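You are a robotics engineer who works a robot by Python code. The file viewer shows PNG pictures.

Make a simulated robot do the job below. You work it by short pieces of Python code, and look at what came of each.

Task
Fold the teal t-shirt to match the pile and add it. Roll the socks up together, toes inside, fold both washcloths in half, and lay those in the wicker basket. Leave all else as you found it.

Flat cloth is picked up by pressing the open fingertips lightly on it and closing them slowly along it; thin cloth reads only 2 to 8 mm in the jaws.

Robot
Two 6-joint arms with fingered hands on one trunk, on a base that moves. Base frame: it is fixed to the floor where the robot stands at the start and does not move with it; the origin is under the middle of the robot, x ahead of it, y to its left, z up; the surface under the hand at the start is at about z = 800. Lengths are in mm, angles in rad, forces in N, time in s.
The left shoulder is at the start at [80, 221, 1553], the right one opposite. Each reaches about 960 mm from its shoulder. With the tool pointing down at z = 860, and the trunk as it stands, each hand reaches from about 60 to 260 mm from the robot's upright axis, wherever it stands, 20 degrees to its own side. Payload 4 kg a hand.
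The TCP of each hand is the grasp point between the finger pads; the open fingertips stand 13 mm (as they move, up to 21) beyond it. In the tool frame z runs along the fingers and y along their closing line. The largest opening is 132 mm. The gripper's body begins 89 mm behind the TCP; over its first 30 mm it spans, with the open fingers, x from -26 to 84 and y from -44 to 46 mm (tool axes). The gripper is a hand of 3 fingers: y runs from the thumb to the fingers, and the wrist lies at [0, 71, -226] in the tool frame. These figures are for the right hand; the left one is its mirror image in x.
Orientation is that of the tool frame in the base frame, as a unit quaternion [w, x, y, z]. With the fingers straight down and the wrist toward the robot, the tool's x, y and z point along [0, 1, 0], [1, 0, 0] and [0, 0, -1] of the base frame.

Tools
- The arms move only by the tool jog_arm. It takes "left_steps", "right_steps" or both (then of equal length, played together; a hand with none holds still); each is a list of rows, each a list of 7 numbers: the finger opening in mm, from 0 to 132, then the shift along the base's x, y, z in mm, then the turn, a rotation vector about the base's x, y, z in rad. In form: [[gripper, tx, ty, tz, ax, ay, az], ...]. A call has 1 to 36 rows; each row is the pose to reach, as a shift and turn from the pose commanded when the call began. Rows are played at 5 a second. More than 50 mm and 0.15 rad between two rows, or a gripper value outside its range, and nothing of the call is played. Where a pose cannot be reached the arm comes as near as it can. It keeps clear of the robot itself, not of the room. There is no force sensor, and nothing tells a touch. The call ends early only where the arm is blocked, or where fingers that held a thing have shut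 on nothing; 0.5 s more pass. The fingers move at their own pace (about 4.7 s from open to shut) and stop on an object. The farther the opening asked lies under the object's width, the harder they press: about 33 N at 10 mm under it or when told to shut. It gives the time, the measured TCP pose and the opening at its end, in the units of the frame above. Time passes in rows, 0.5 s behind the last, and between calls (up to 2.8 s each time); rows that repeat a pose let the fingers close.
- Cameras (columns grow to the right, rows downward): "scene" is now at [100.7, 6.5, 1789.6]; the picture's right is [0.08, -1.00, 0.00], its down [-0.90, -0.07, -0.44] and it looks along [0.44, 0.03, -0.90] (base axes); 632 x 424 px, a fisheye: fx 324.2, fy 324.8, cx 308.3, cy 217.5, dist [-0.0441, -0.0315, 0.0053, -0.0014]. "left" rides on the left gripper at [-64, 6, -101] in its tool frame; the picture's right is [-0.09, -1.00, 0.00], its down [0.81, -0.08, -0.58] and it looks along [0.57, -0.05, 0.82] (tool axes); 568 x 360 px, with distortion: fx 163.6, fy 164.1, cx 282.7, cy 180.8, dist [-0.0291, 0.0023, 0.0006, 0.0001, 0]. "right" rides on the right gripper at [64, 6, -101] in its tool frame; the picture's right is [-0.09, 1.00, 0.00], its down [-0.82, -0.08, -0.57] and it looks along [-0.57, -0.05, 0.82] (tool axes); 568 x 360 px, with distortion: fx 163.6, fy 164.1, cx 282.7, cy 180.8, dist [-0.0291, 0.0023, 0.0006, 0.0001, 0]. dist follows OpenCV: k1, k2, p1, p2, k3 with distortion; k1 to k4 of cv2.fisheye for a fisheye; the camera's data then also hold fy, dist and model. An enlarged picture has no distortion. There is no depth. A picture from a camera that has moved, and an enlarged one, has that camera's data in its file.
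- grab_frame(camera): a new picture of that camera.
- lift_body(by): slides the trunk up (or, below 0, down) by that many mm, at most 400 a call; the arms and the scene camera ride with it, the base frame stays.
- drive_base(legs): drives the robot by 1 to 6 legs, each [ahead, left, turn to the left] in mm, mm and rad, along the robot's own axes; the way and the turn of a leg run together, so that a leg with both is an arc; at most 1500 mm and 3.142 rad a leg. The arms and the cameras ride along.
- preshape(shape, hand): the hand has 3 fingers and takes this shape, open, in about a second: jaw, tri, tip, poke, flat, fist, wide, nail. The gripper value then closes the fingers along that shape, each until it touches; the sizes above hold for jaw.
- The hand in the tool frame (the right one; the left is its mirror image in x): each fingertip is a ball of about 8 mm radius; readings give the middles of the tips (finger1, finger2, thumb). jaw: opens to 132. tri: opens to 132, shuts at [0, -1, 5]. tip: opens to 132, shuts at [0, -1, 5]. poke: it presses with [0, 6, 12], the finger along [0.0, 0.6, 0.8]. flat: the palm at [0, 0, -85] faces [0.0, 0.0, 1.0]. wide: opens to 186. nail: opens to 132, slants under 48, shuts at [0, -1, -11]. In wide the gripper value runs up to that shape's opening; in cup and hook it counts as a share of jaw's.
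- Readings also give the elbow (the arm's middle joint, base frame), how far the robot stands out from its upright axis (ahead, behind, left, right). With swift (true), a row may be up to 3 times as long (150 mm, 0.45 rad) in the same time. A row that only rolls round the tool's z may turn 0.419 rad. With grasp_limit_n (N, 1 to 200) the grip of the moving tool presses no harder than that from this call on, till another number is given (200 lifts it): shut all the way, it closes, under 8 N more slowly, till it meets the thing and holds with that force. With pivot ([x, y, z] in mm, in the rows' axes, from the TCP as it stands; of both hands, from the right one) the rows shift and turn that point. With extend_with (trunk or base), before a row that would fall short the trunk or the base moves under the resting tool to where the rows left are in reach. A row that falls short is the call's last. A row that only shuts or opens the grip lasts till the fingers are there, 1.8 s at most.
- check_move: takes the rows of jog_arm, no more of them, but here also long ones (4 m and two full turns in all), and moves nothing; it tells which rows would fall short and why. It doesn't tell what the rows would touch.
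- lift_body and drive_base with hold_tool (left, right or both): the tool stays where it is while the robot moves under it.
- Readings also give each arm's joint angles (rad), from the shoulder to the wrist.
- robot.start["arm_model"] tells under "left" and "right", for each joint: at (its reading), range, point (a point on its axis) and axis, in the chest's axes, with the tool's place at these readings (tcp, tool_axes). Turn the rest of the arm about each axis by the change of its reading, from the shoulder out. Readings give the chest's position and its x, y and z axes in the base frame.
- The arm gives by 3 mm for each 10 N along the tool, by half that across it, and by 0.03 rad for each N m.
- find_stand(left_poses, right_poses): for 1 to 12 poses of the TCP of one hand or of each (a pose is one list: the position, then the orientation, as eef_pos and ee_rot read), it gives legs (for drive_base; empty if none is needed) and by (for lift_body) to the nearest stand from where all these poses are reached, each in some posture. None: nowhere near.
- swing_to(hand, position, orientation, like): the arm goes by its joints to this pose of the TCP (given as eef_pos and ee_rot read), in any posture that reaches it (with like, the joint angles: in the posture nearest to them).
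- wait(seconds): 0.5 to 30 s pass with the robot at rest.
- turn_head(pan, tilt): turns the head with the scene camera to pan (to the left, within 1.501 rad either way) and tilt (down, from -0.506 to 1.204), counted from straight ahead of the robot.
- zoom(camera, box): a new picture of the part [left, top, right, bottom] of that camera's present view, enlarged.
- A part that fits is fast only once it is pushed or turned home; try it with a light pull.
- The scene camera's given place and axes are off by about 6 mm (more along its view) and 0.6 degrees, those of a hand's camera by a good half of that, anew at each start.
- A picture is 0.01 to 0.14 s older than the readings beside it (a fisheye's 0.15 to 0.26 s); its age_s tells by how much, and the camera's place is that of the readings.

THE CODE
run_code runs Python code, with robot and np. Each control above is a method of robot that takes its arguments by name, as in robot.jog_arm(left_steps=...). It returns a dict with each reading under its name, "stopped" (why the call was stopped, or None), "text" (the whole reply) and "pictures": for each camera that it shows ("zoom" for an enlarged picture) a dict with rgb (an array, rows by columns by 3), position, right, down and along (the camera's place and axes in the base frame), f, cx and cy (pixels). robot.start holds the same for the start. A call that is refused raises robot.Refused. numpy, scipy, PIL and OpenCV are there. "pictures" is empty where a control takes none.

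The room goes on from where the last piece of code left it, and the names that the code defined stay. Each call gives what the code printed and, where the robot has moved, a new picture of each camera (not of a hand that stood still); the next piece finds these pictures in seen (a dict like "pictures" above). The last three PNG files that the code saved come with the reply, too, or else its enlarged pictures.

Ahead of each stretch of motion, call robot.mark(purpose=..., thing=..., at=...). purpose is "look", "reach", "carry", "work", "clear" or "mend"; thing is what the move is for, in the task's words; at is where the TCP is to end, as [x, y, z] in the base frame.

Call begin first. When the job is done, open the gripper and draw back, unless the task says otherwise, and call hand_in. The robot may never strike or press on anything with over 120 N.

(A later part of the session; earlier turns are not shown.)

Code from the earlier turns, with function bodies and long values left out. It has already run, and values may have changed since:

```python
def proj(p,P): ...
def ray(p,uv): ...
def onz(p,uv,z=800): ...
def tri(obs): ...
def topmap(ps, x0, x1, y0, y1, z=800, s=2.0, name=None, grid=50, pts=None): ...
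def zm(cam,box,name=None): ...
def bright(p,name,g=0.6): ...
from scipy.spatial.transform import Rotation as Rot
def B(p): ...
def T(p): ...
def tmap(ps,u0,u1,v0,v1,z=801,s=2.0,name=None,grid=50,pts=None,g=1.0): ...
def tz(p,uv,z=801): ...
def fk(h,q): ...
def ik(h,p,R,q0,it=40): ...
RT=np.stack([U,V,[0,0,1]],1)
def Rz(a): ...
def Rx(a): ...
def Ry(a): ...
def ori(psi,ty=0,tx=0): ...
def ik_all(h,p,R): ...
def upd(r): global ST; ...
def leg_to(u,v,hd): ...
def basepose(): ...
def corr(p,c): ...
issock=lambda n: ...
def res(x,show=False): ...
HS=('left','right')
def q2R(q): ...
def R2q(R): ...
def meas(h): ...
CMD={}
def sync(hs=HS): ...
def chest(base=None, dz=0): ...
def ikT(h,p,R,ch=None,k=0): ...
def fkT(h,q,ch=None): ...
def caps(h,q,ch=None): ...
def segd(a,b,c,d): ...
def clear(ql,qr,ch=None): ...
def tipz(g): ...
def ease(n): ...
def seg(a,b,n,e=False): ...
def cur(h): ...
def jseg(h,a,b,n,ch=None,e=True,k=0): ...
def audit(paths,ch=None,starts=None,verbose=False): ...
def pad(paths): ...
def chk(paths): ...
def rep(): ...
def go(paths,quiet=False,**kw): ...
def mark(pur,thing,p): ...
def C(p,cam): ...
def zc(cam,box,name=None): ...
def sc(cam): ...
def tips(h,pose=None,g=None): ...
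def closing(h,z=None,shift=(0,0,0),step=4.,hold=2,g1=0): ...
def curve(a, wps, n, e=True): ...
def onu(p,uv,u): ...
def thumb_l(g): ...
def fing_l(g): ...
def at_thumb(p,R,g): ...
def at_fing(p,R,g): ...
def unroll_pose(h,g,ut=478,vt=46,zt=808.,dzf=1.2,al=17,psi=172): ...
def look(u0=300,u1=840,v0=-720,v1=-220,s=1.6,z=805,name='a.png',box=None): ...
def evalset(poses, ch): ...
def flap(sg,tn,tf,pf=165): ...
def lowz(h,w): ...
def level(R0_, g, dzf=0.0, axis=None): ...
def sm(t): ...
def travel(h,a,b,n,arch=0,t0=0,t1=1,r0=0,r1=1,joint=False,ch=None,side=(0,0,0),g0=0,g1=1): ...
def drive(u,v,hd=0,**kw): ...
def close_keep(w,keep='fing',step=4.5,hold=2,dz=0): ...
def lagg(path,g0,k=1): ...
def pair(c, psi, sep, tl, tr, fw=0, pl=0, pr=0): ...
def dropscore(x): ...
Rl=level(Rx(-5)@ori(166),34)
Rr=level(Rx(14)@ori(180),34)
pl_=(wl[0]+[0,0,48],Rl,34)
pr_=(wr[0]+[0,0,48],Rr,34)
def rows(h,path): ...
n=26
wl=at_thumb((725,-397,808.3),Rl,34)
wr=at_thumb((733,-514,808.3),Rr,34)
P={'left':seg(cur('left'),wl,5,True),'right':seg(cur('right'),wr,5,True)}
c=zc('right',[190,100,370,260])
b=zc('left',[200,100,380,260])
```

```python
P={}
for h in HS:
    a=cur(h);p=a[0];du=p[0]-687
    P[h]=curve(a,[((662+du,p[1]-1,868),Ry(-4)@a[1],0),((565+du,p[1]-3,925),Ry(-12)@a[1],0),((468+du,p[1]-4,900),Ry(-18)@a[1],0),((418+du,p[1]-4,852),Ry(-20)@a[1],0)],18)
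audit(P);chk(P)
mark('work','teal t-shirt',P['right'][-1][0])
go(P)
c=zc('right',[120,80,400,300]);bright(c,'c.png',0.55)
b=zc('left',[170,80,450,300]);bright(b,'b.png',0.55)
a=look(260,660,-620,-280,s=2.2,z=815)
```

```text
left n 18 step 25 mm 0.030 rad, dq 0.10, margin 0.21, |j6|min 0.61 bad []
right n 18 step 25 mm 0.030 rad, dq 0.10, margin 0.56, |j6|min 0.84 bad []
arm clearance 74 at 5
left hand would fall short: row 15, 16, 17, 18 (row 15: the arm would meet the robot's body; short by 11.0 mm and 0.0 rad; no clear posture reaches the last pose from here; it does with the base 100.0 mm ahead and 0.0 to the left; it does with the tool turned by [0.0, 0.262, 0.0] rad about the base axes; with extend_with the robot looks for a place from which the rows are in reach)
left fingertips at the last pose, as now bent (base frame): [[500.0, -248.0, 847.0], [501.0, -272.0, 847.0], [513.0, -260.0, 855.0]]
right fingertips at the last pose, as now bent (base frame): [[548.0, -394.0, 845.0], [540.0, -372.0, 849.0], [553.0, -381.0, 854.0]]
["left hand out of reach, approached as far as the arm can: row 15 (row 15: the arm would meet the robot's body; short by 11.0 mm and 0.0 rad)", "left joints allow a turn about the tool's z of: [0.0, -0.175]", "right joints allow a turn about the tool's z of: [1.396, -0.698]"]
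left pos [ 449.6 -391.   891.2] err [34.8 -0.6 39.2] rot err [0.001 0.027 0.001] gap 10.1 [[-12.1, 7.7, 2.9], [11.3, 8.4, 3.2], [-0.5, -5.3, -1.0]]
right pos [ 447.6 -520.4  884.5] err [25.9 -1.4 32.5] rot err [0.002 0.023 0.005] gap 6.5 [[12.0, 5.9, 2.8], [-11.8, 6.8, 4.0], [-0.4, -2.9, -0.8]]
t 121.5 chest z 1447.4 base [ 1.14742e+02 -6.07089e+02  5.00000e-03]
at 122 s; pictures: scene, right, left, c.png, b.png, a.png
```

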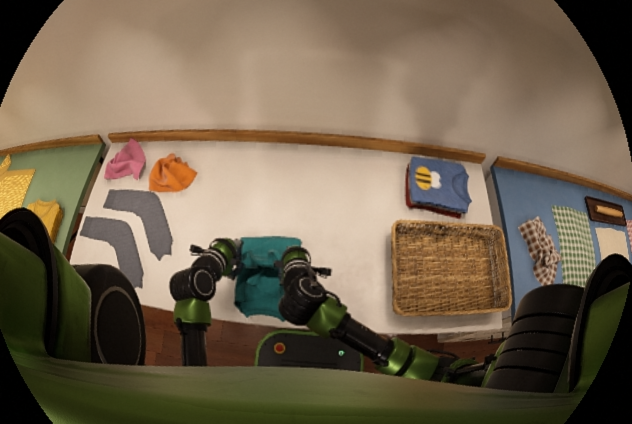

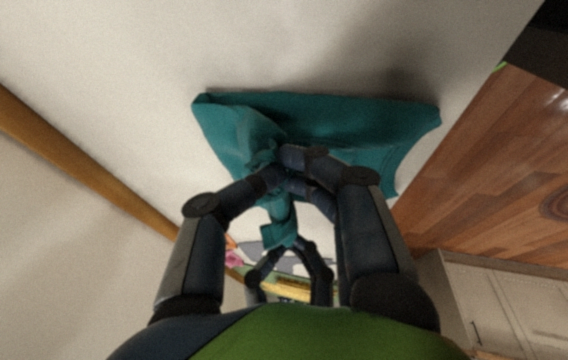

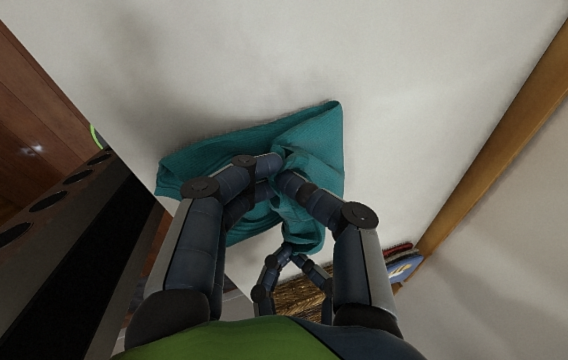

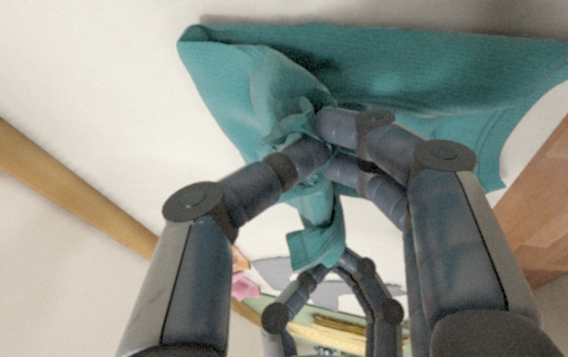

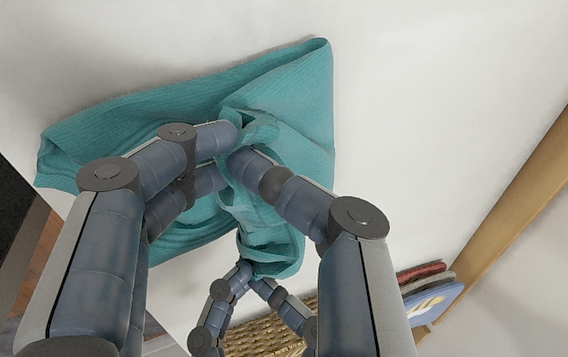

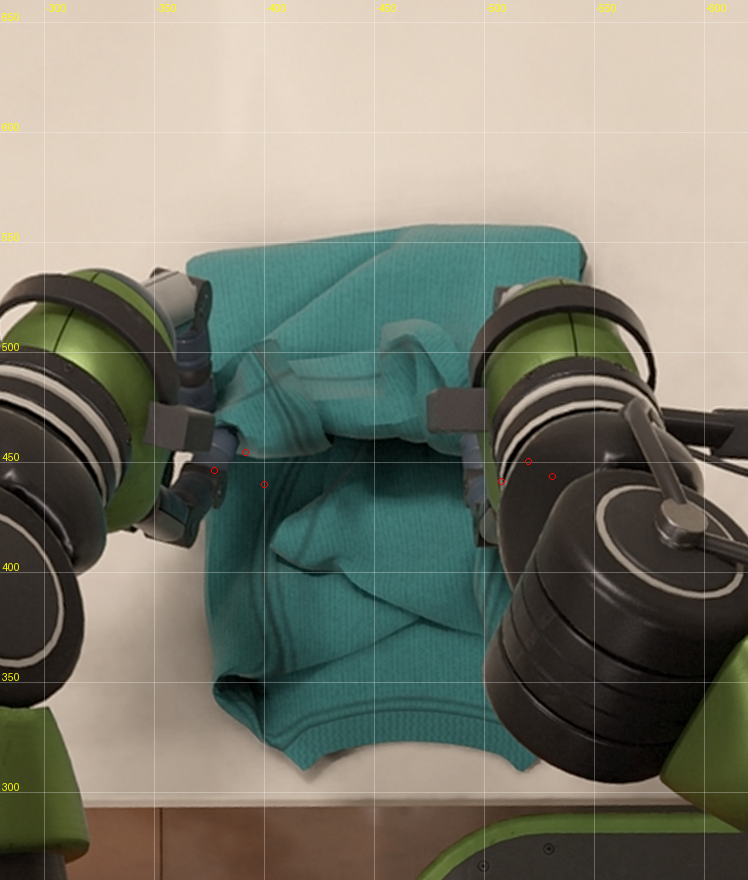

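```python
def run(P,quiet=False,**kw):
    P=pad(P);n=len(next(iter(P.values())))
    t=robot.check_move(**{h+'_steps':rows(h,v[:36]) for h,v in P.items()})['text'].split('\n')[0]
    if not t.startswith('every row'):
        print('NOT RUN:',t);audit(P);return None
    r=go(P,quiet=quiet,**kw)
    if 'out of reach' in r['text']:sync(list(P))
    return r
sync()
P={'left':seg(cur('left'),(np.array([412,-391,848.]),Ry(-2)@Rl,0),6,True),'right':seg(cur('right'),(np.array([405,-520,848.]),Ry(-8)@Rr,0),6,True)}
r=run(P)
c=zc('right',[120,80,400,300]);bright(c,'c.png',0.55)
b=zc('left',[170,80,450,300]);bright(b,'b.png',0.55)
a=look(260,660,-620,-280,s=2.2,z=815)
```

```text
["left joints allow a turn about the tool's z of: [0.0, -0.175]", "right joints allow a turn about the tool's z of: [1.396, -0.698]"]
left pos [ 412.  -391.3  847.8] err [ 0.  -0.3 -0.2] rot err [ 0.001 -0.001  0.001] gap 10.1 [[-12.1, 7.7, 2.9], [11.3, 8.4, 3.2], [-0.5, -5.3, -1.0]]
right pos [ 405.8 -519.4  848.1] err [0.8 0.6 0.1] rot err [-0.004 -0.    -0.002] gap 6.5 [[12.0, 5.9, 2.8], [-11.8, 6.8, 4.0], [-0.4, -2.9, -0.8]]
t 124.2 chest z 1447.4 base [ 1.14742e+02 -6.07089e+02  5.00000e-03]
at 124 s; pictures: scene, right, left, c.png, b.png, a.png
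```

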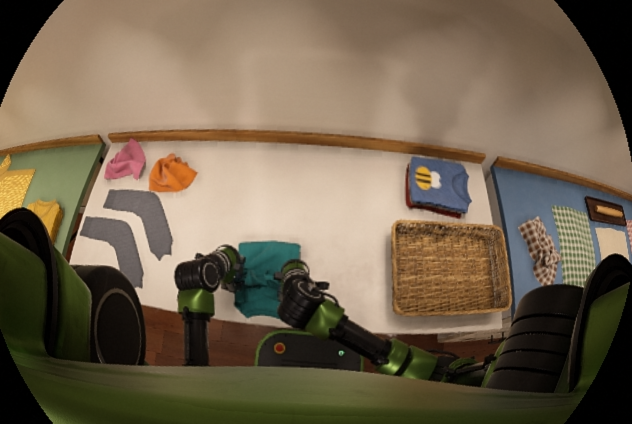

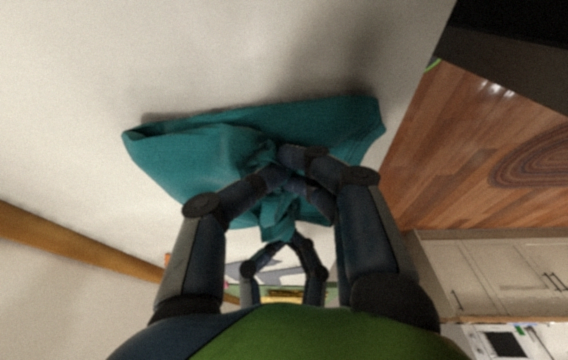

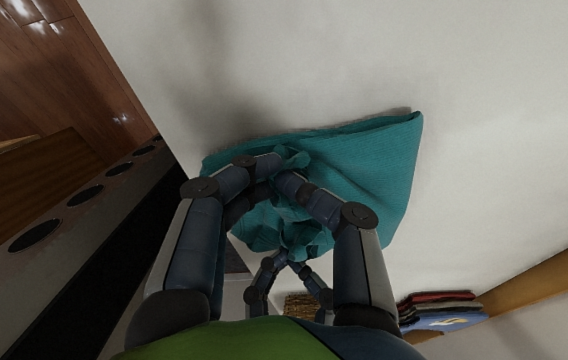

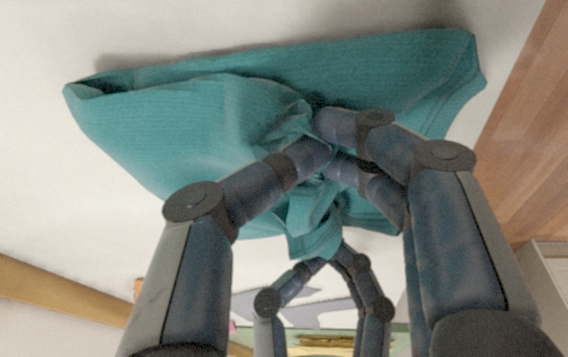

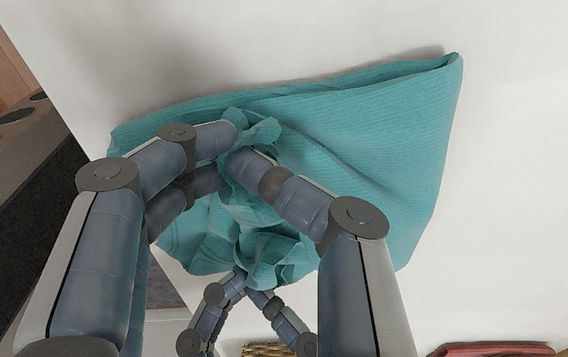

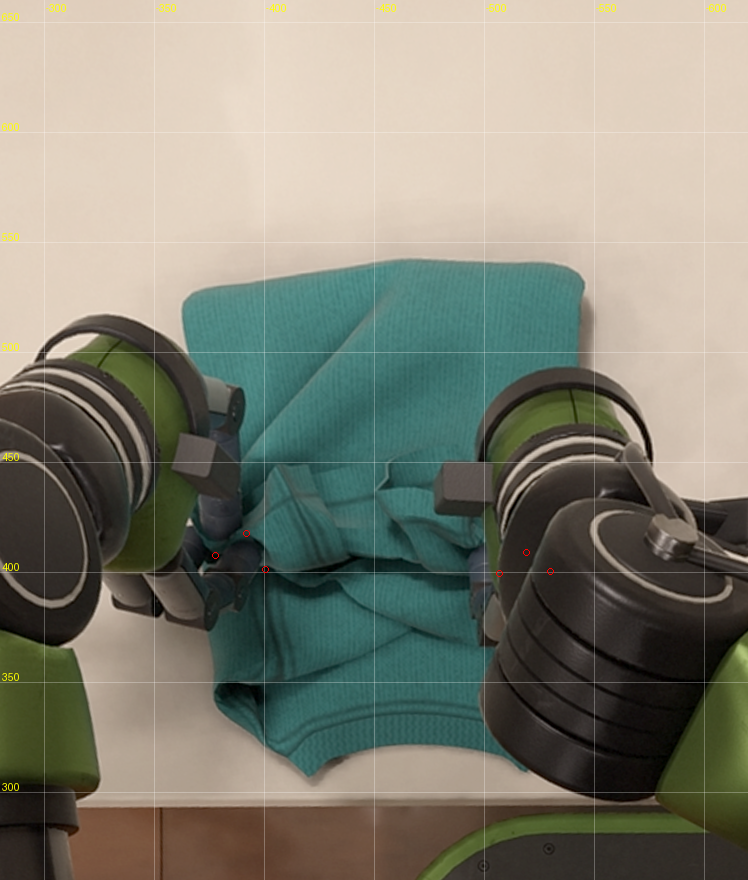

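```python
a=cur('left');b_=cur('right')
l0=(a[0]+[0,0,-12],a[1],0);r0=(b_[0]+[-18,0,-10],b_[1],0)
l1=(l0[0]+[-4,0,1],a[1],36);r1=(r0[0]+[-4,0,1],b_[1],36)
Rl=level(ori(168),50,dzf=2);Rr=level(Rx(28)@ori(180),50,dzf=2)
wl=at_thumb((542,-395,809),Rl,50);wr=at_thumb((548,-514,809),Rr,50)
l2=(l1[0]+[0,0,42],a[1],44);r2=(r1[0]+[0,0,42],b_[1],44)
P={'left':seg(a,l0,3,True)+seg(l0,l1,6),'right':seg(b_,r0,3,True)+seg(r0,r1,6)}
mark('clear','teal t-shirt',r2[0]);r=run(P,quiet=True)
P={'left':curve(l1,[l2,(wl[0]+[0,0,58],Rl,50)],9),'right':curve(r1,[r2,(wr[0]+[0,0,58],Rr,50)],9)}
mark('reach','teal t-shirt',wr[0]);r=run(P)
c=zc('right',[120,40,440,300]);bright(c,'c.png',0.55)
b=zc('left',[130,40,450,300]);bright(b,'b.png',0.55)
a=look(260,660,-620,-280,s=2.2,z=815)
```

```text
["left joints allow a turn about the tool's z of: [0.0, -0.175]", "right joints allow a turn about the tool's z of: [1.396, -0.873]"]
["left joints allow a turn about the tool's z of: [1.571, 0.0]", "right joints allow a turn about the tool's z of: [1.571, -0.349]"]
left pos [ 509.7 -388.5  872.2] err [ 0.4 -0.4 -0.3] rot err [-0.005 -0.005 -0.001] gap 49.3 [[-12.4, 33.2, 5.1], [11.3, 32.0, 4.2], [0.5, -33.9, 4.0]]
right pos [ 516.3 -515.1  875.2] err [1.3 0.8 0.4] rot err [ 0.    -0.    -0.004] gap 48.2 [[11.8, 32.5, 5.5], [-12.5, 32.3, 6.1], [0.0, -34.1, 3.3]]
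t 130.2 chest z 1447.4 base [ 1.14742e+02 -6.07089e+02  5.00000e-03]
at 130 s; pictures: scene, right, left, c.png, b.png, a.png
```

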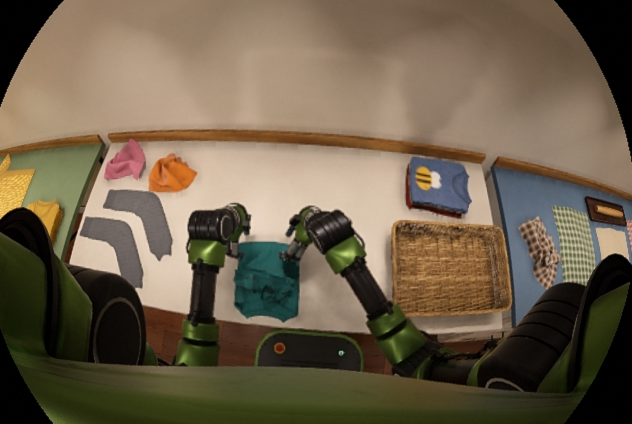

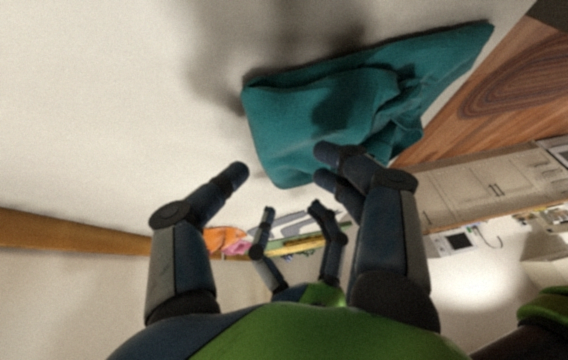

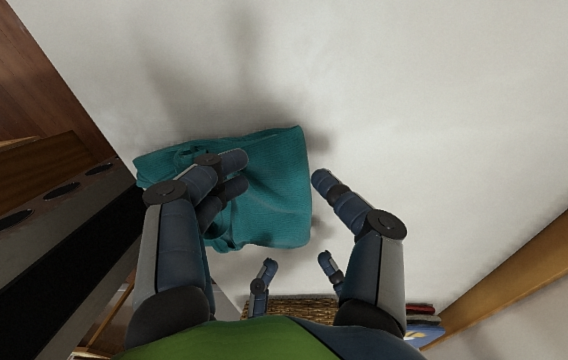

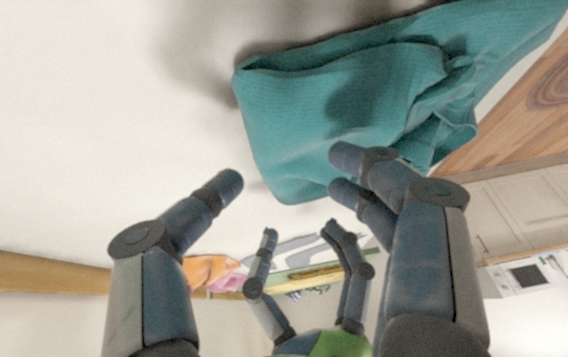

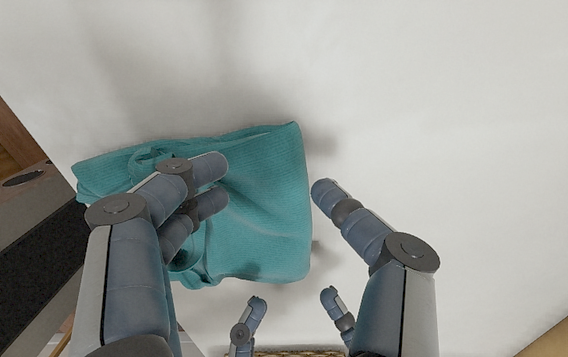

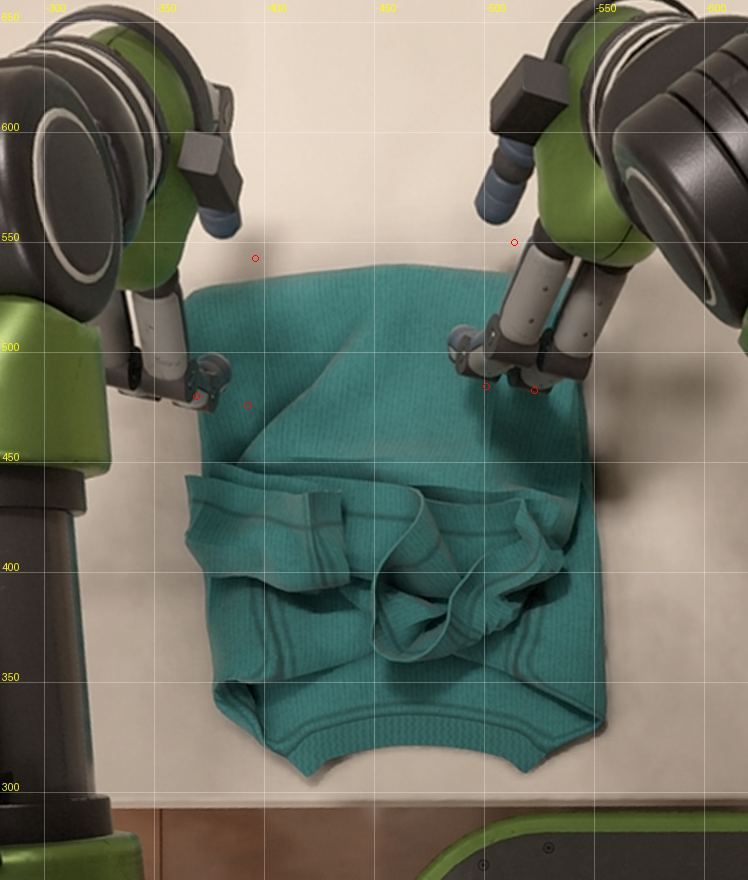

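```python
Rl=level(ori(170),32,dzf=7);Rr=level(Rx(28)@ori(180),32,dzf=6)
wl=at_thumb((542,-394,808.3),Rl,32);wr=at_thumb((548,-514,808.3),Rr,32)
P={'left':seg(cur('left'),wl,6,True),'right':seg(cur('right'),wr,6,True)}
r=run(P);print(tips('right').round(1),tips('left').round(1))
c=zc('right',[190,100,370,260]);bright(c,'c.png',0.55)
b=zc('left',[200,100,380,260]);bright(b,'b.png',0.55)
```

```text
["left joints allow a turn about the tool's z of: [1.745, 0.0]", "right joints allow a turn about the tool's z of: [1.92, -0.349]"]
left pos [ 520. -390.  818.] err [ 1.3 -0.1  1.7] rot err [-0.001 -0.004 -0.002] gap 32.0 [[-11.7, 24.1, 5.1], [12.1, 25.6, 4.8], [-0.1, -24.2, 3.8]]
right pos [ 525.7 -515.4  819.1] err [0.7 0.5 1.1] rot err [-0.003 -0.002 -0.003] gap 28.8 [[12.4, 23.1, 4.7], [-12.2, 19.9, 3.8], [0.9, -18.7, 3.2]]
t 132.0 chest z 1447.6 base [ 1.14742e+02 -6.07089e+02  5.00000e-03]
[[ 500.8 -524.1  815.3]
 [ 507.1 -502.8  826.4]
 [ 543.  -514.8  811.2]] [[ 497.8 -374.2  816.8]
 [ 492.2 -397.4  817.4]
 [ 542.9 -394.   810.4]]
at 132 s; pictures: scene, right, left, c.png, b.png
```

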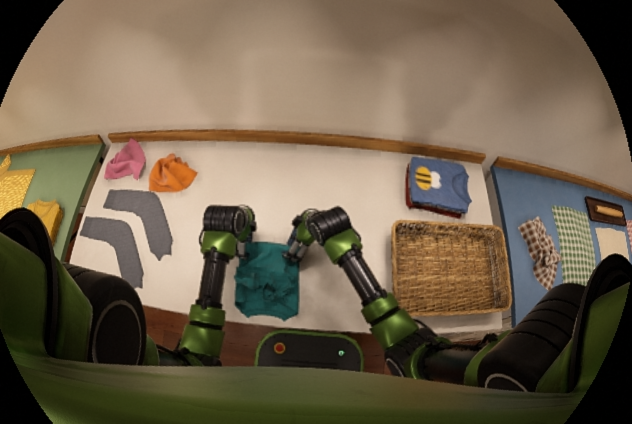

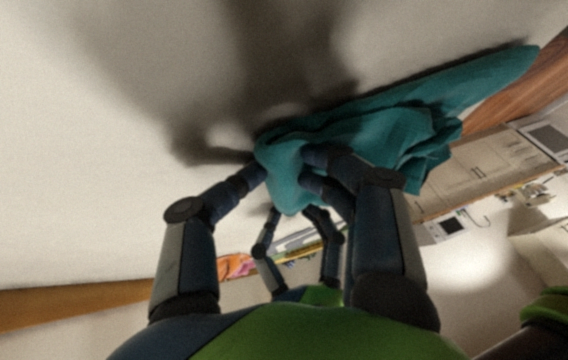

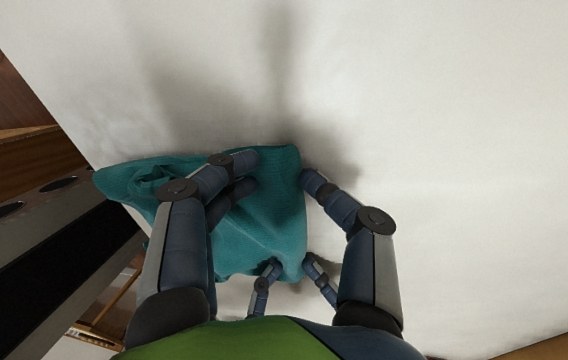

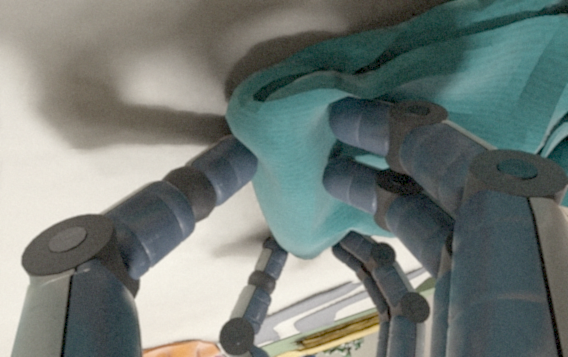

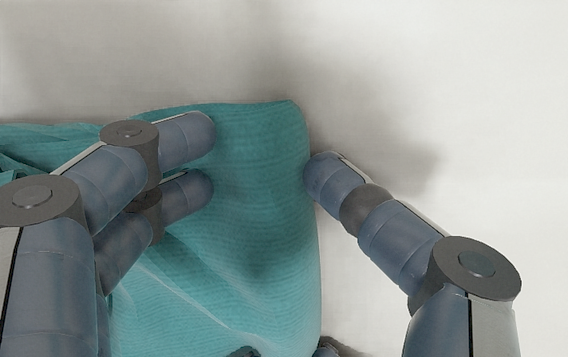

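```python
P={h:lagg(close_keep(cur(h),'fing',hold=3),32) for h in HS}
r=run(P)
c=zc('right',[190,100,370,260]);bright(c,'c.png',0.55)
b=zc('left',[200,100,380,260]);bright(b,'b.png',0.55)
a=look(260,660,-620,-280,s=2.2,z=815)
```

```text
["left joints allow a turn about the tool's z of: [1.571, 0.0]", "right joints allow a turn about the tool's z of: [1.92, -0.349]"]
left pos [ 505.  -387.9  819.9] err [ 1.8 -0.8  0.9] rot err [-0.002 -0.005 -0.002] gap 16.6 [[-12.8, 11.5, 3.1], [11.6, 11.9, 3.4], [0.0, -7.0, -1.3]]
right pos [ 510.6 -515.   822.5] err [1.1 0.9 0.5] rot err [-0.003 -0.    -0.001] gap 15.8 [[12.2, 13.4, 3.4], [-12.3, 12.5, 4.2], [-0.4, -7.9, 0.2]]
t 134.8 chest z 1447.4 base [ 1.14742e+02 -6.07089e+02  5.00000e-03]
at 135 s; pictures: scene, right, left, c.png, b.png, a.png
```

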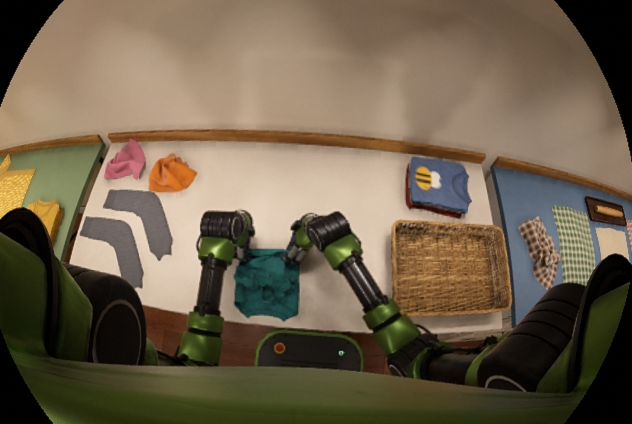

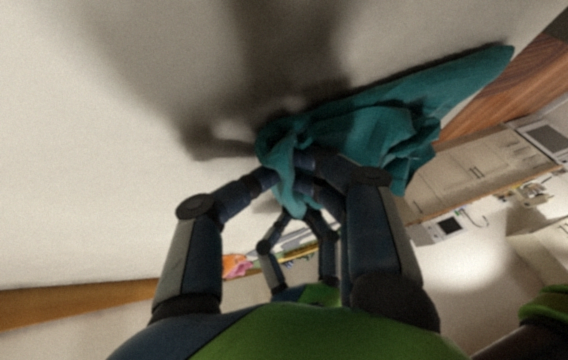

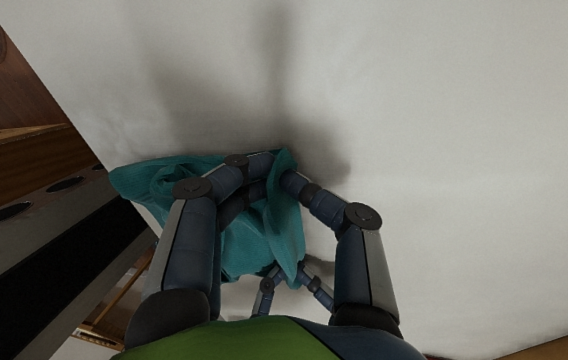

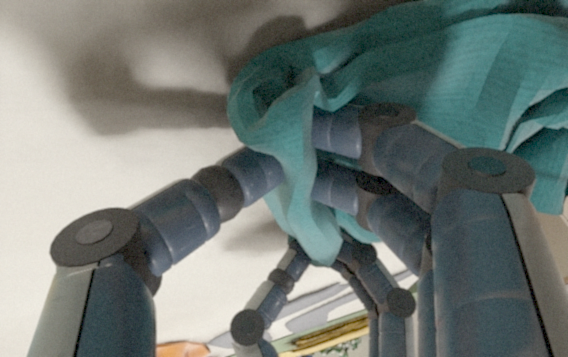

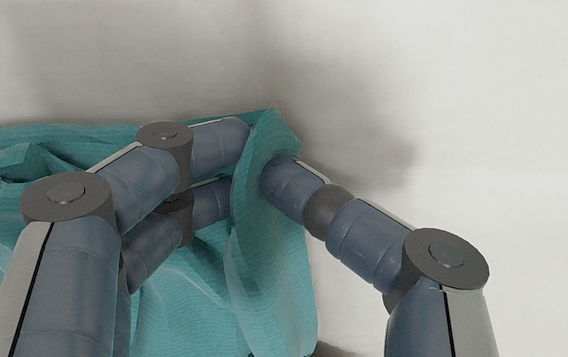

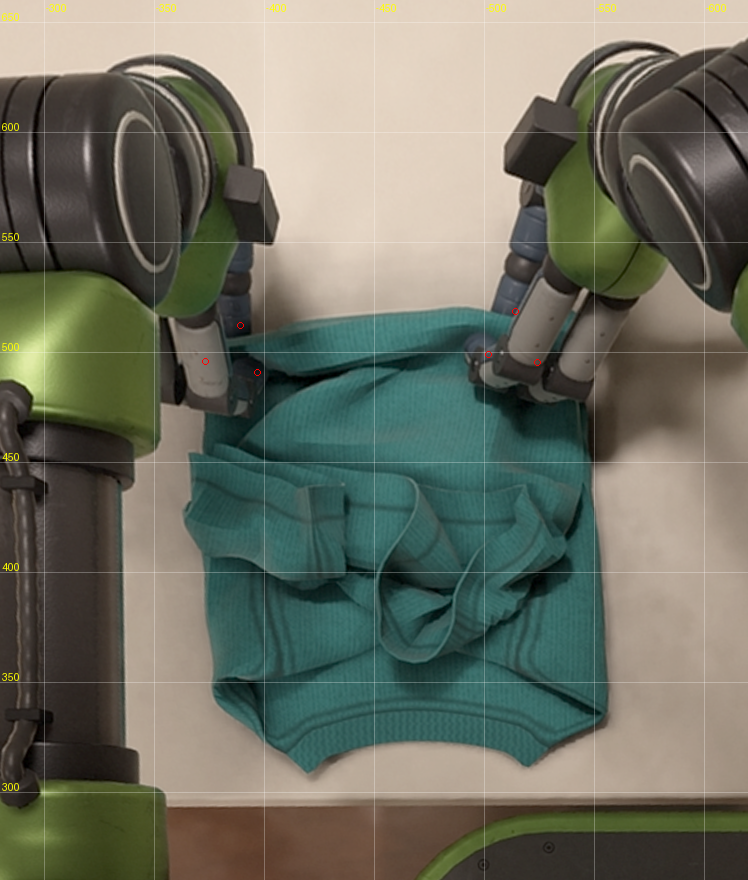

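```python
G={h:cur(h) for h in HS};c0=(G['left'][0]+G['right'][0])/2;print(c0,G['left'][0]-c0)
off={'left':np.array([0,64,0.]),'right':np.array([0,-64,0.])}
def held(c,yaw,fw,xl=0,xr=0):
    Rp=Rz(yaw);return {h:(np.array(c,float)+Rp@off[h],Rp@Ry(-fw)@Rx(xl if h=='left' else xr)@G[h][1],0) for h in HS}
W=[held((505,-452,880),0,6),held((540,-452,1000),0,22),held((610,-452,1120),0,34,0,6)]
P={h:curve(G[h],[w[h] for w in W],16) for h in HS}
audit(P);chk(P)
for st in((123,-547,-43),(125,-570,-42),(128,-600,-40)):
    ch=chest((st[0],st[1],np.radians(st[2])))
    print(st,[None if e is None else np.round(e,2).tolist() for e in[evalset([{h:w[h][:2] for h in HS}],ch) for w in(held((760,-1095,1085),-94,36,2,10),held((768,-990,990),-94,36,2,10),held((775,-895,885),-94,36,2,10),held((775,-850,900),-94,36,2,10))]])
```

```text
[ 506.32330175 -451.51098627  820.50335762] [-3.20512058 64.36689998 -1.54077766]
left n 16 step 26 mm 0.058 rad, dq 0.07, margin 0.04, |j6|min 1.10 bad []
right n 16 step 26 mm 0.058 rad, dq 0.07, margin 0.35, |j6|min 0.97 bad []
arm clearance 75 at 8
every row is in reach
left fingertips at the last pose, as now bent (base frame): [[684.0, -191.0, 1113.0], [687.0, -214.0, 1111.0], [702.0, -202.0, 1124.0]]
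right fingertips at the last pose, as now bent (base frame): [[724.0, -335.0, 1107.0], [714.0, -317.0, 1119.0], [737.0, -322.0, 1122.0]]
(123, -547, -43) [None, [0.53, 71.0, 1.0], [0.36, 69.73, 1.04], [0.75, 32.74, 1.13]]
(125, -570, -42) [None, [0.67, 61.91, 1.05], [0.53, 54.43, 1.09], [0.76, 23.66, 1.18]]
(128, -600, -40) [[0.52, 76.43, 1.03], [0.79, 52.66, 1.11], [0.64, 41.61, 1.15], [0.72, 13.43, 1.24]]
at 136 s; pictures: scene
```

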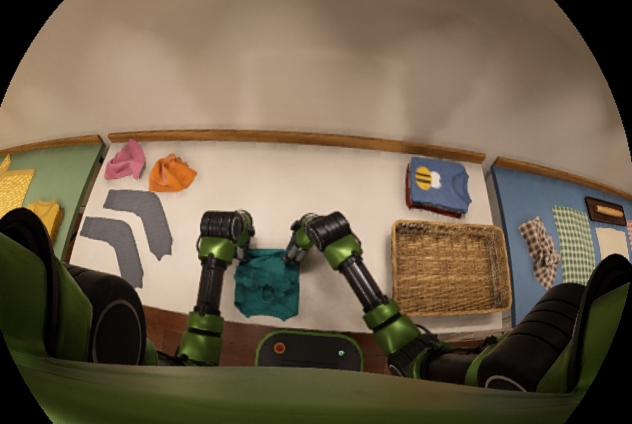

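```python
W=[held((503,-452,880),0,6),held((530,-455,1000),-5,22,0,3),held((620,-490,1120),-25,36,1,8)]
P={h:curve(G[h],[w[h] for w in W],18) for h in HS}
audit(P)
mark('carry','teal t-shirt',held((775,-897,885),-94,36)['right'][0])
r=run(P)
a=zc('scene',[200,90,360,250],'a.png')
```

```text
left n 18 step 25 mm 0.061 rad, dq 0.07, margin 0.06, |j6|min 1.10 bad []
right n 18 step 23 mm 0.063 rad, dq 0.07, margin 0.26, |j6|min 0.96 bad []
arm clearance 75 at 13
["left joints allow a turn about the tool's z of: [1.047, -0.349]", "right joints allow a turn about the tool's z of: [1.047, -0.698]"]
left pos [ 647.9 -432.5 1119.9] err [ 0.8 -0.5 -0.1] rot err [0.001 0.    0.003] gap 15.8 [[-11.7, 10.9, 3.1], [11.6, 11.9, 3.4], [-0.5, -7.5, -1.5]]
right pos [ 594.3 -547.5 1119.9] err [ 1.3  0.5 -0.1] rot err [-0.004  0.003 -0.005] gap 11.2 [[11.9, 12.0, 4.3], [-12.3, 11.8, 4.7], [0.0, -9.2, 2.0]]
t 140.1 chest z 1447.4 base [ 1.14742e+02 -6.07089e+02  5.00000e-03]
at 140 s; pictures: scene, right, left, a.png
```

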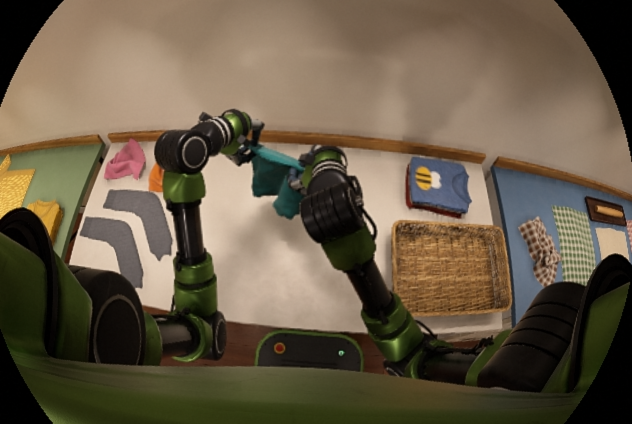

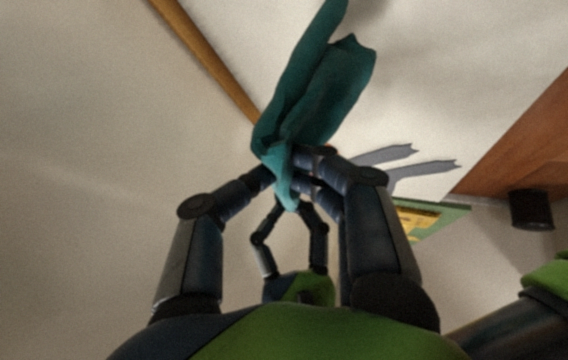

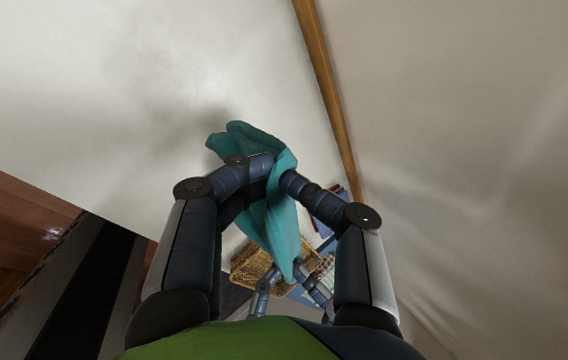

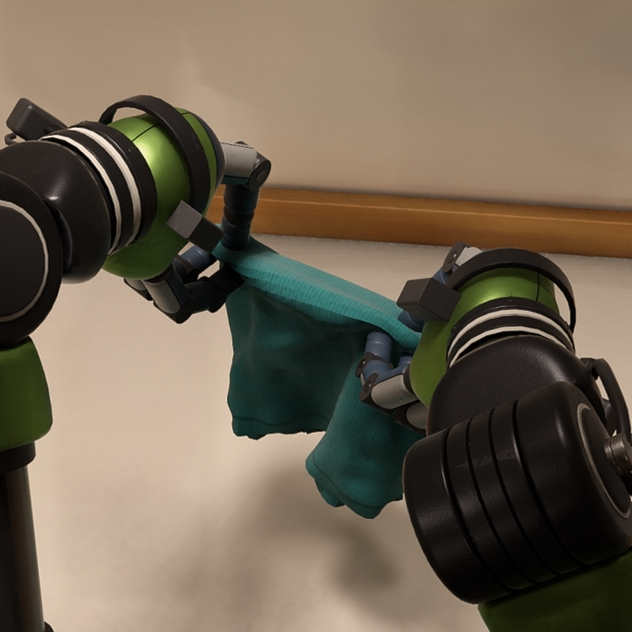

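```python
drive(126,-600,np.radians(-40));rep()
W=[held((752,-1065,1095),-94,36,2,10)]
P={h:seg(cur(h),W[0][h],10,True) for h in HS}
print([np.round((P['left'][i][0]+P['right'][i][0])/2).tolist() for i in(0,3,6,9)])
audit(P);chk(P)
```

```text
None base [ 123.326 -601.566   -0.704]
left pos [ 641.1 -818.7 1119.5] err [0. 0. 0.] rot err [0. 0. 0.] gap 15.5 [[-11.7, 10.9, 3.1], [11.6, 11.9, 3.4], [-0.5, -7.5, -1.5]]
right pos [ 525.2 -870.6 1119.4] err [0. 0. 0.] rot err [0. 0. 0.] gap 11.2 [[11.9, 12.0, 4.3], [-12.2, 11.2, 5.3], [0.0, -9.2, 2.0]]
t 143.6 chest z 1447.4 base [ 123.326 -601.566   -0.704]
[[594.0, -858.0, 1118.0], [646.0, -927.0, 1110.0], [709.0, -1009.0, 1101.0], [752.0, -1065.0, 1095.0]]
left n 10 step 39 mm 0.062 rad, dq 0.19, margin 0.29, |j6|min 1.15 bad []
right n 10 step 32 mm 0.060 rad, dq 0.10, margin 0.30, |j6|min 1.15 bad []
arm clearance 72 at 4
every row is in reach
left fingertips at the last pose, as now bent (base frame): [[1094.0, -789.0, 1090.0], [1070.0, -790.0, 1086.0], [1082.0, -805.0, 1099.0]]
right fingertips at the last pose, as now bent (base frame): [[947.0, -821.0, 1081.0], [965.0, -812.0, 1094.0], [959.0, -834.0, 1097.0]]
at 144 s; pictures: scene, right, left
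```

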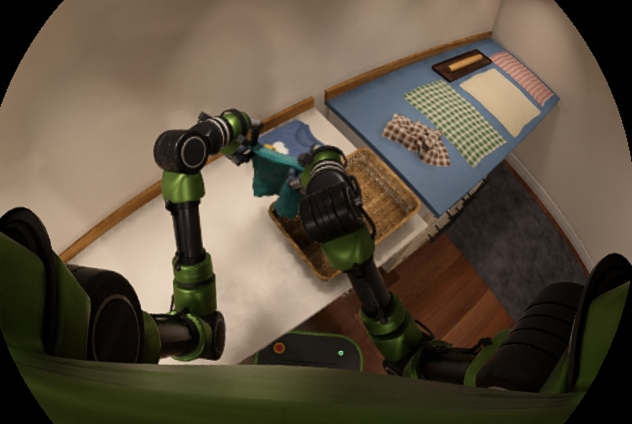

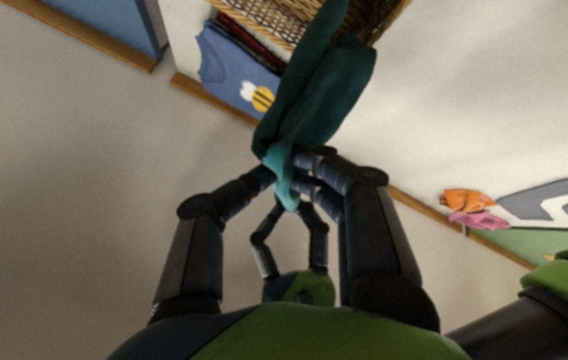

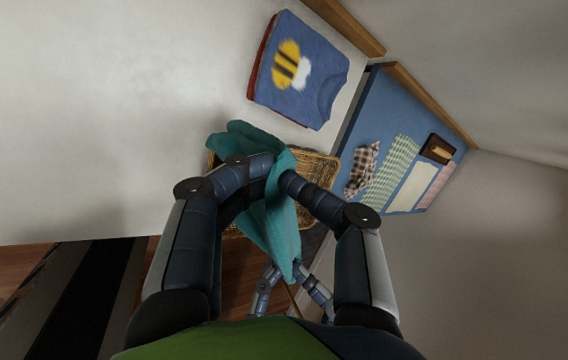

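```python
z=zc('left',[230,0,370,140]);tmap([z],650,950,-1150,-800,z=855,s=2,name='b.png',grid=20)
W=held((756,-1075,1095),-94,36,2,10)
r=run({h:seg(cur(h),W[h],13,True) for h in HS})
a=zc('scene',[240,70,380,210],'a.png')
```

```text
["left joints allow a turn about the tool's z of: [0.524, -0.873]", "right joints allow a turn about the tool's z of: [5.061, -1.047]"]
left pos [  819.9 -1079.5  1094.8] err [ 0.  -0.  -0.2] rot err [-0.003  0.004  0.001] gap 15.1 [[-11.7, 10.9, 3.1], [12.1, 12.2, 4.1], [-0.6, -6.2, -0.9]]
right pos [  692.1 -1070.3  1094.7] err [-0.1  0.2 -0.3] rot err [-0.007  0.002  0.003] gap 9.7 [[11.9, 12.0, 4.3], [-12.2, 11.2, 5.3], [0.0, -9.2, 2.0]]
t 149.4 chest z 1447.4 base [ 123.23  -601.538   -0.704]
at 149 s; pictures: scene, right, left, b.png, a.png
```

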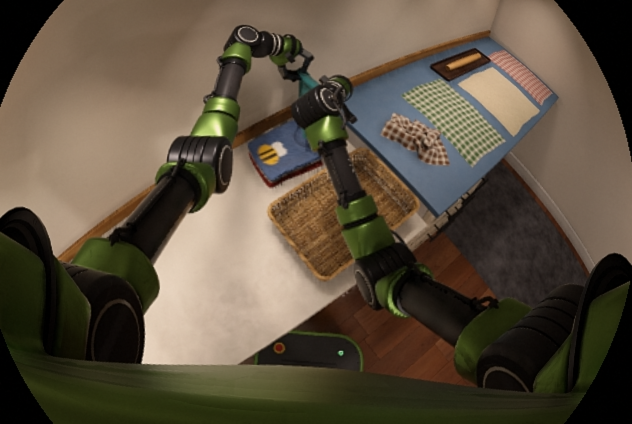

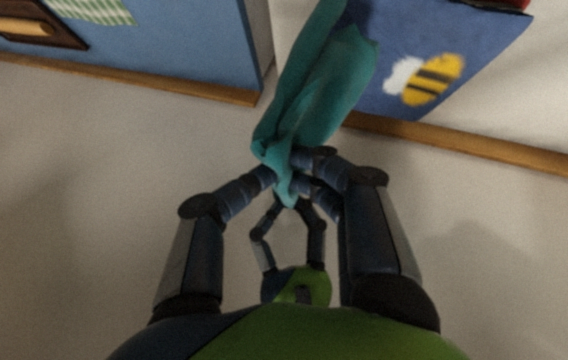

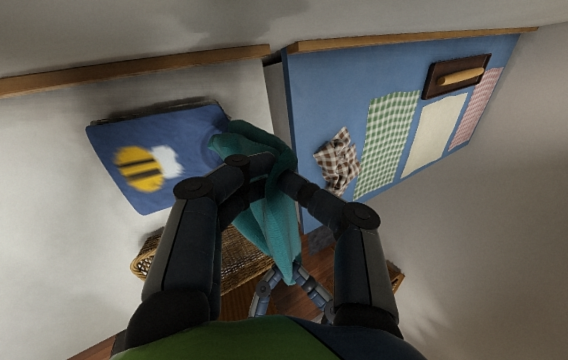

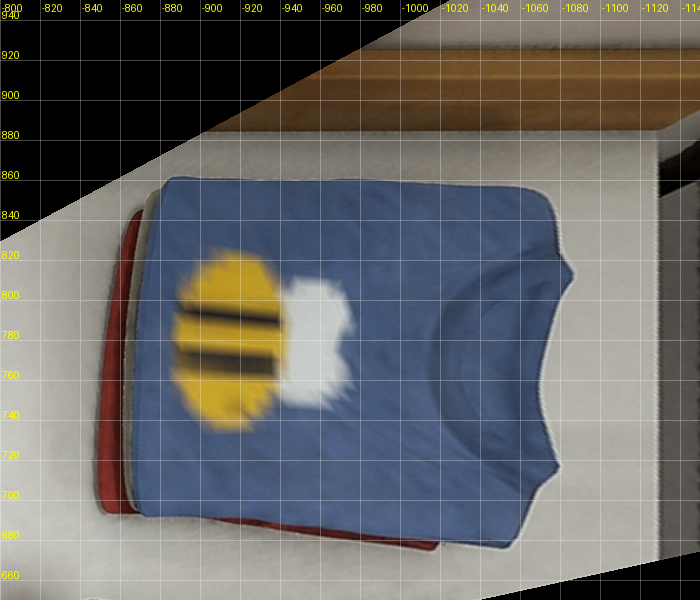

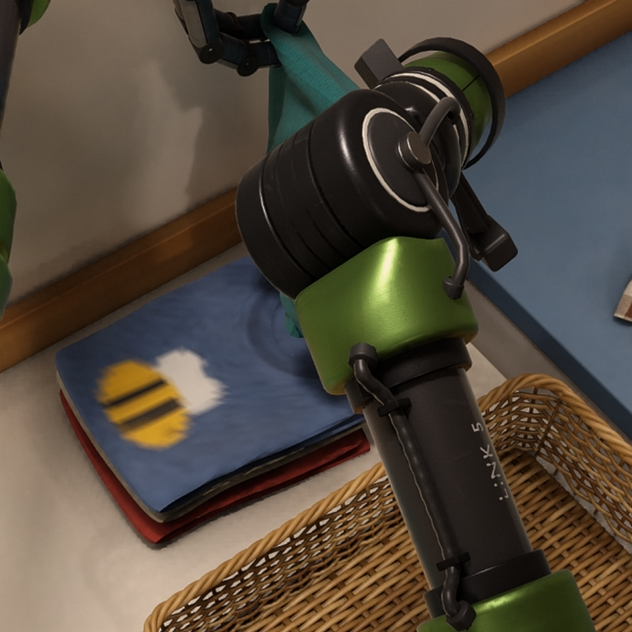

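```python
W=[held((758,-1088,1066),-94,36,2,10),held((762,-1035,1022),-94,36,2,10),held((770,-945,940),-94,38,2,10),held((773,-912,900),-94,40,2,10)]
P={h:curve(cur(h),[w[h] for w in W],18) for h in HS}
audit(P)
r=run(P)
a=zc('scene',[225,95,355,225],'a.png')
tmap([sc('left')],650,950,-1150,-800,z=865,s=2,name='b.png',grid=20,g=0.7)
```

```text
left n 18 step 21 mm 0.010 rad, dq 0.07, margin 0.57, |j6|min 1.04 bad []
right n 18 step 21 mm 0.010 rad, dq 0.06, margin 0.84, |j6|min 1.06 bad []
arm clearance 38 at 15
["left joints allow a turn about the tool's z of: [0.524, -1.222]", "right joints allow a turn about the tool's z of: [4.363, -1.396]"]
left pos [ 836.8 -916.   899.2] err [-0.   0.5 -0.8] rot err [-0.002 -0.002  0.003] gap 15.1 [[-11.7, 10.9, 3.1], [12.1, 12.2, 4.1], [-0.6, -6.2, -0.9]]
right pos [ 708.3 -907.1  899.9] err [-0.9  0.5 -0.1] rot err [-0.001  0.002  0.001] gap 8.3 [[11.9, 12.0, 4.3], [-12.2, 11.2, 5.3], [0.0, -9.2, 2.0]]
t 155.1 chest z 1447.4 base [ 123.326 -601.566   -0.704]
at 155 s; pictures: scene, right, left, a.png, b.png
```

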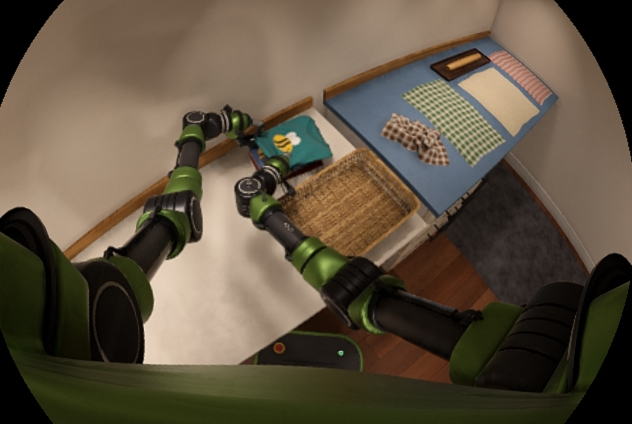

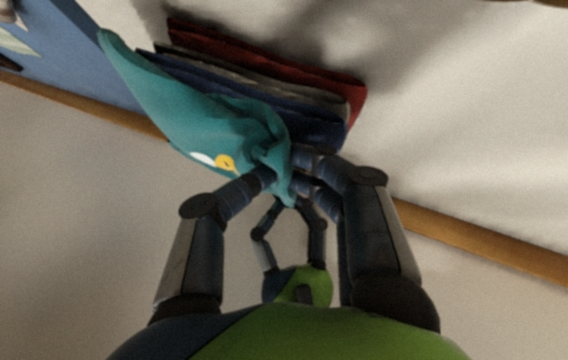

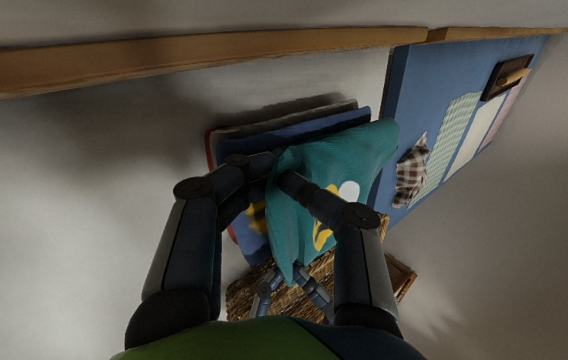

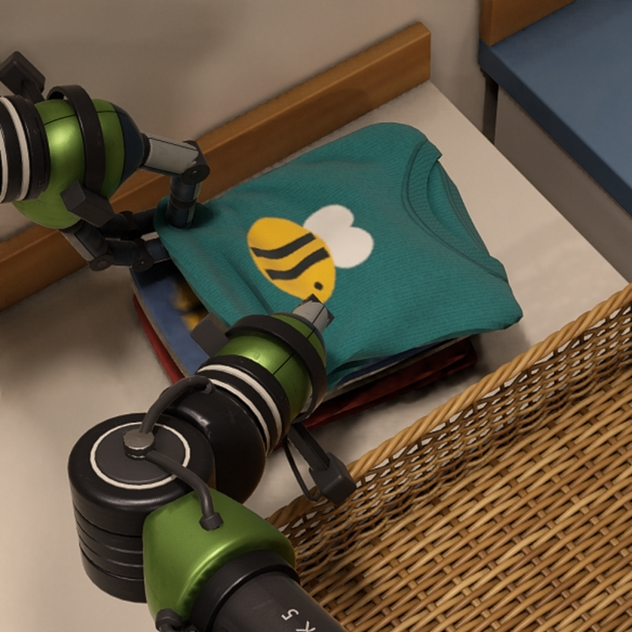

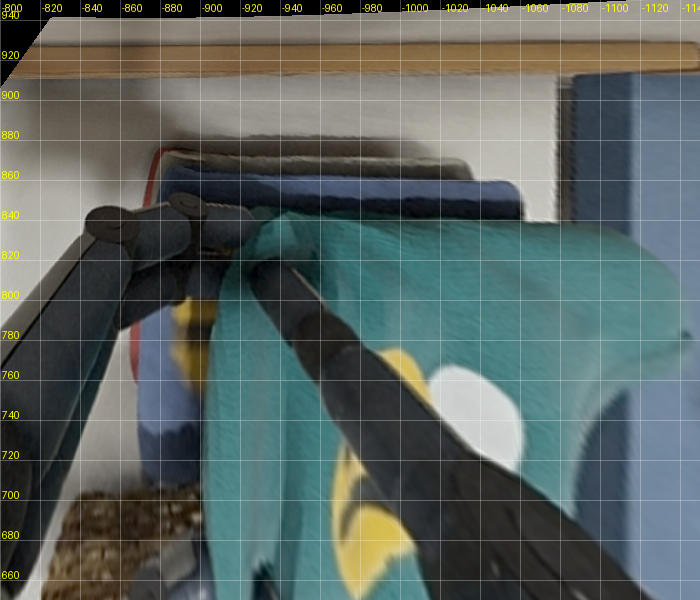

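```python
Lc=sc('left');Rc=sc('right')
for n,o in dict(nearSh=[(a,(521,318)),(Rc,(99,30))],farSh=[(a,(395,125)),(Lc,(390,119))],wing=[(a,(350,240)),(Lc,(350,190))],eye=[(a,(318,286)),(Rc,(226,164))]).items():
    X,e=tri(o);print(n,T(X).round(1),np.round(e,1))
blue=[(692,-868),(862,-884),(856,-1070),(812,-1088),(717,-1082),(677,-1056),(770,-868)]
tmap([a],640,940,-1170,-820,z=876,s=2.4,name='a.png',grid=20,g=0.7,pts=blue)
b=zc('right',[80,0,330,220]);bright(b,'b.png',0.55)
```

```text
nearSh [  659.6 -1080.8   851.8] [0.9 0.9]
farSh [  837.7 -1098.4   872.6] [3.6 3.6]
wing [  768.1 -1012.    882.2] [2.7 2.7]
eye [ 732.1 -964.1  900.5] [3.1 3.1]
at 155 s; pictures: a.png, b.png
```

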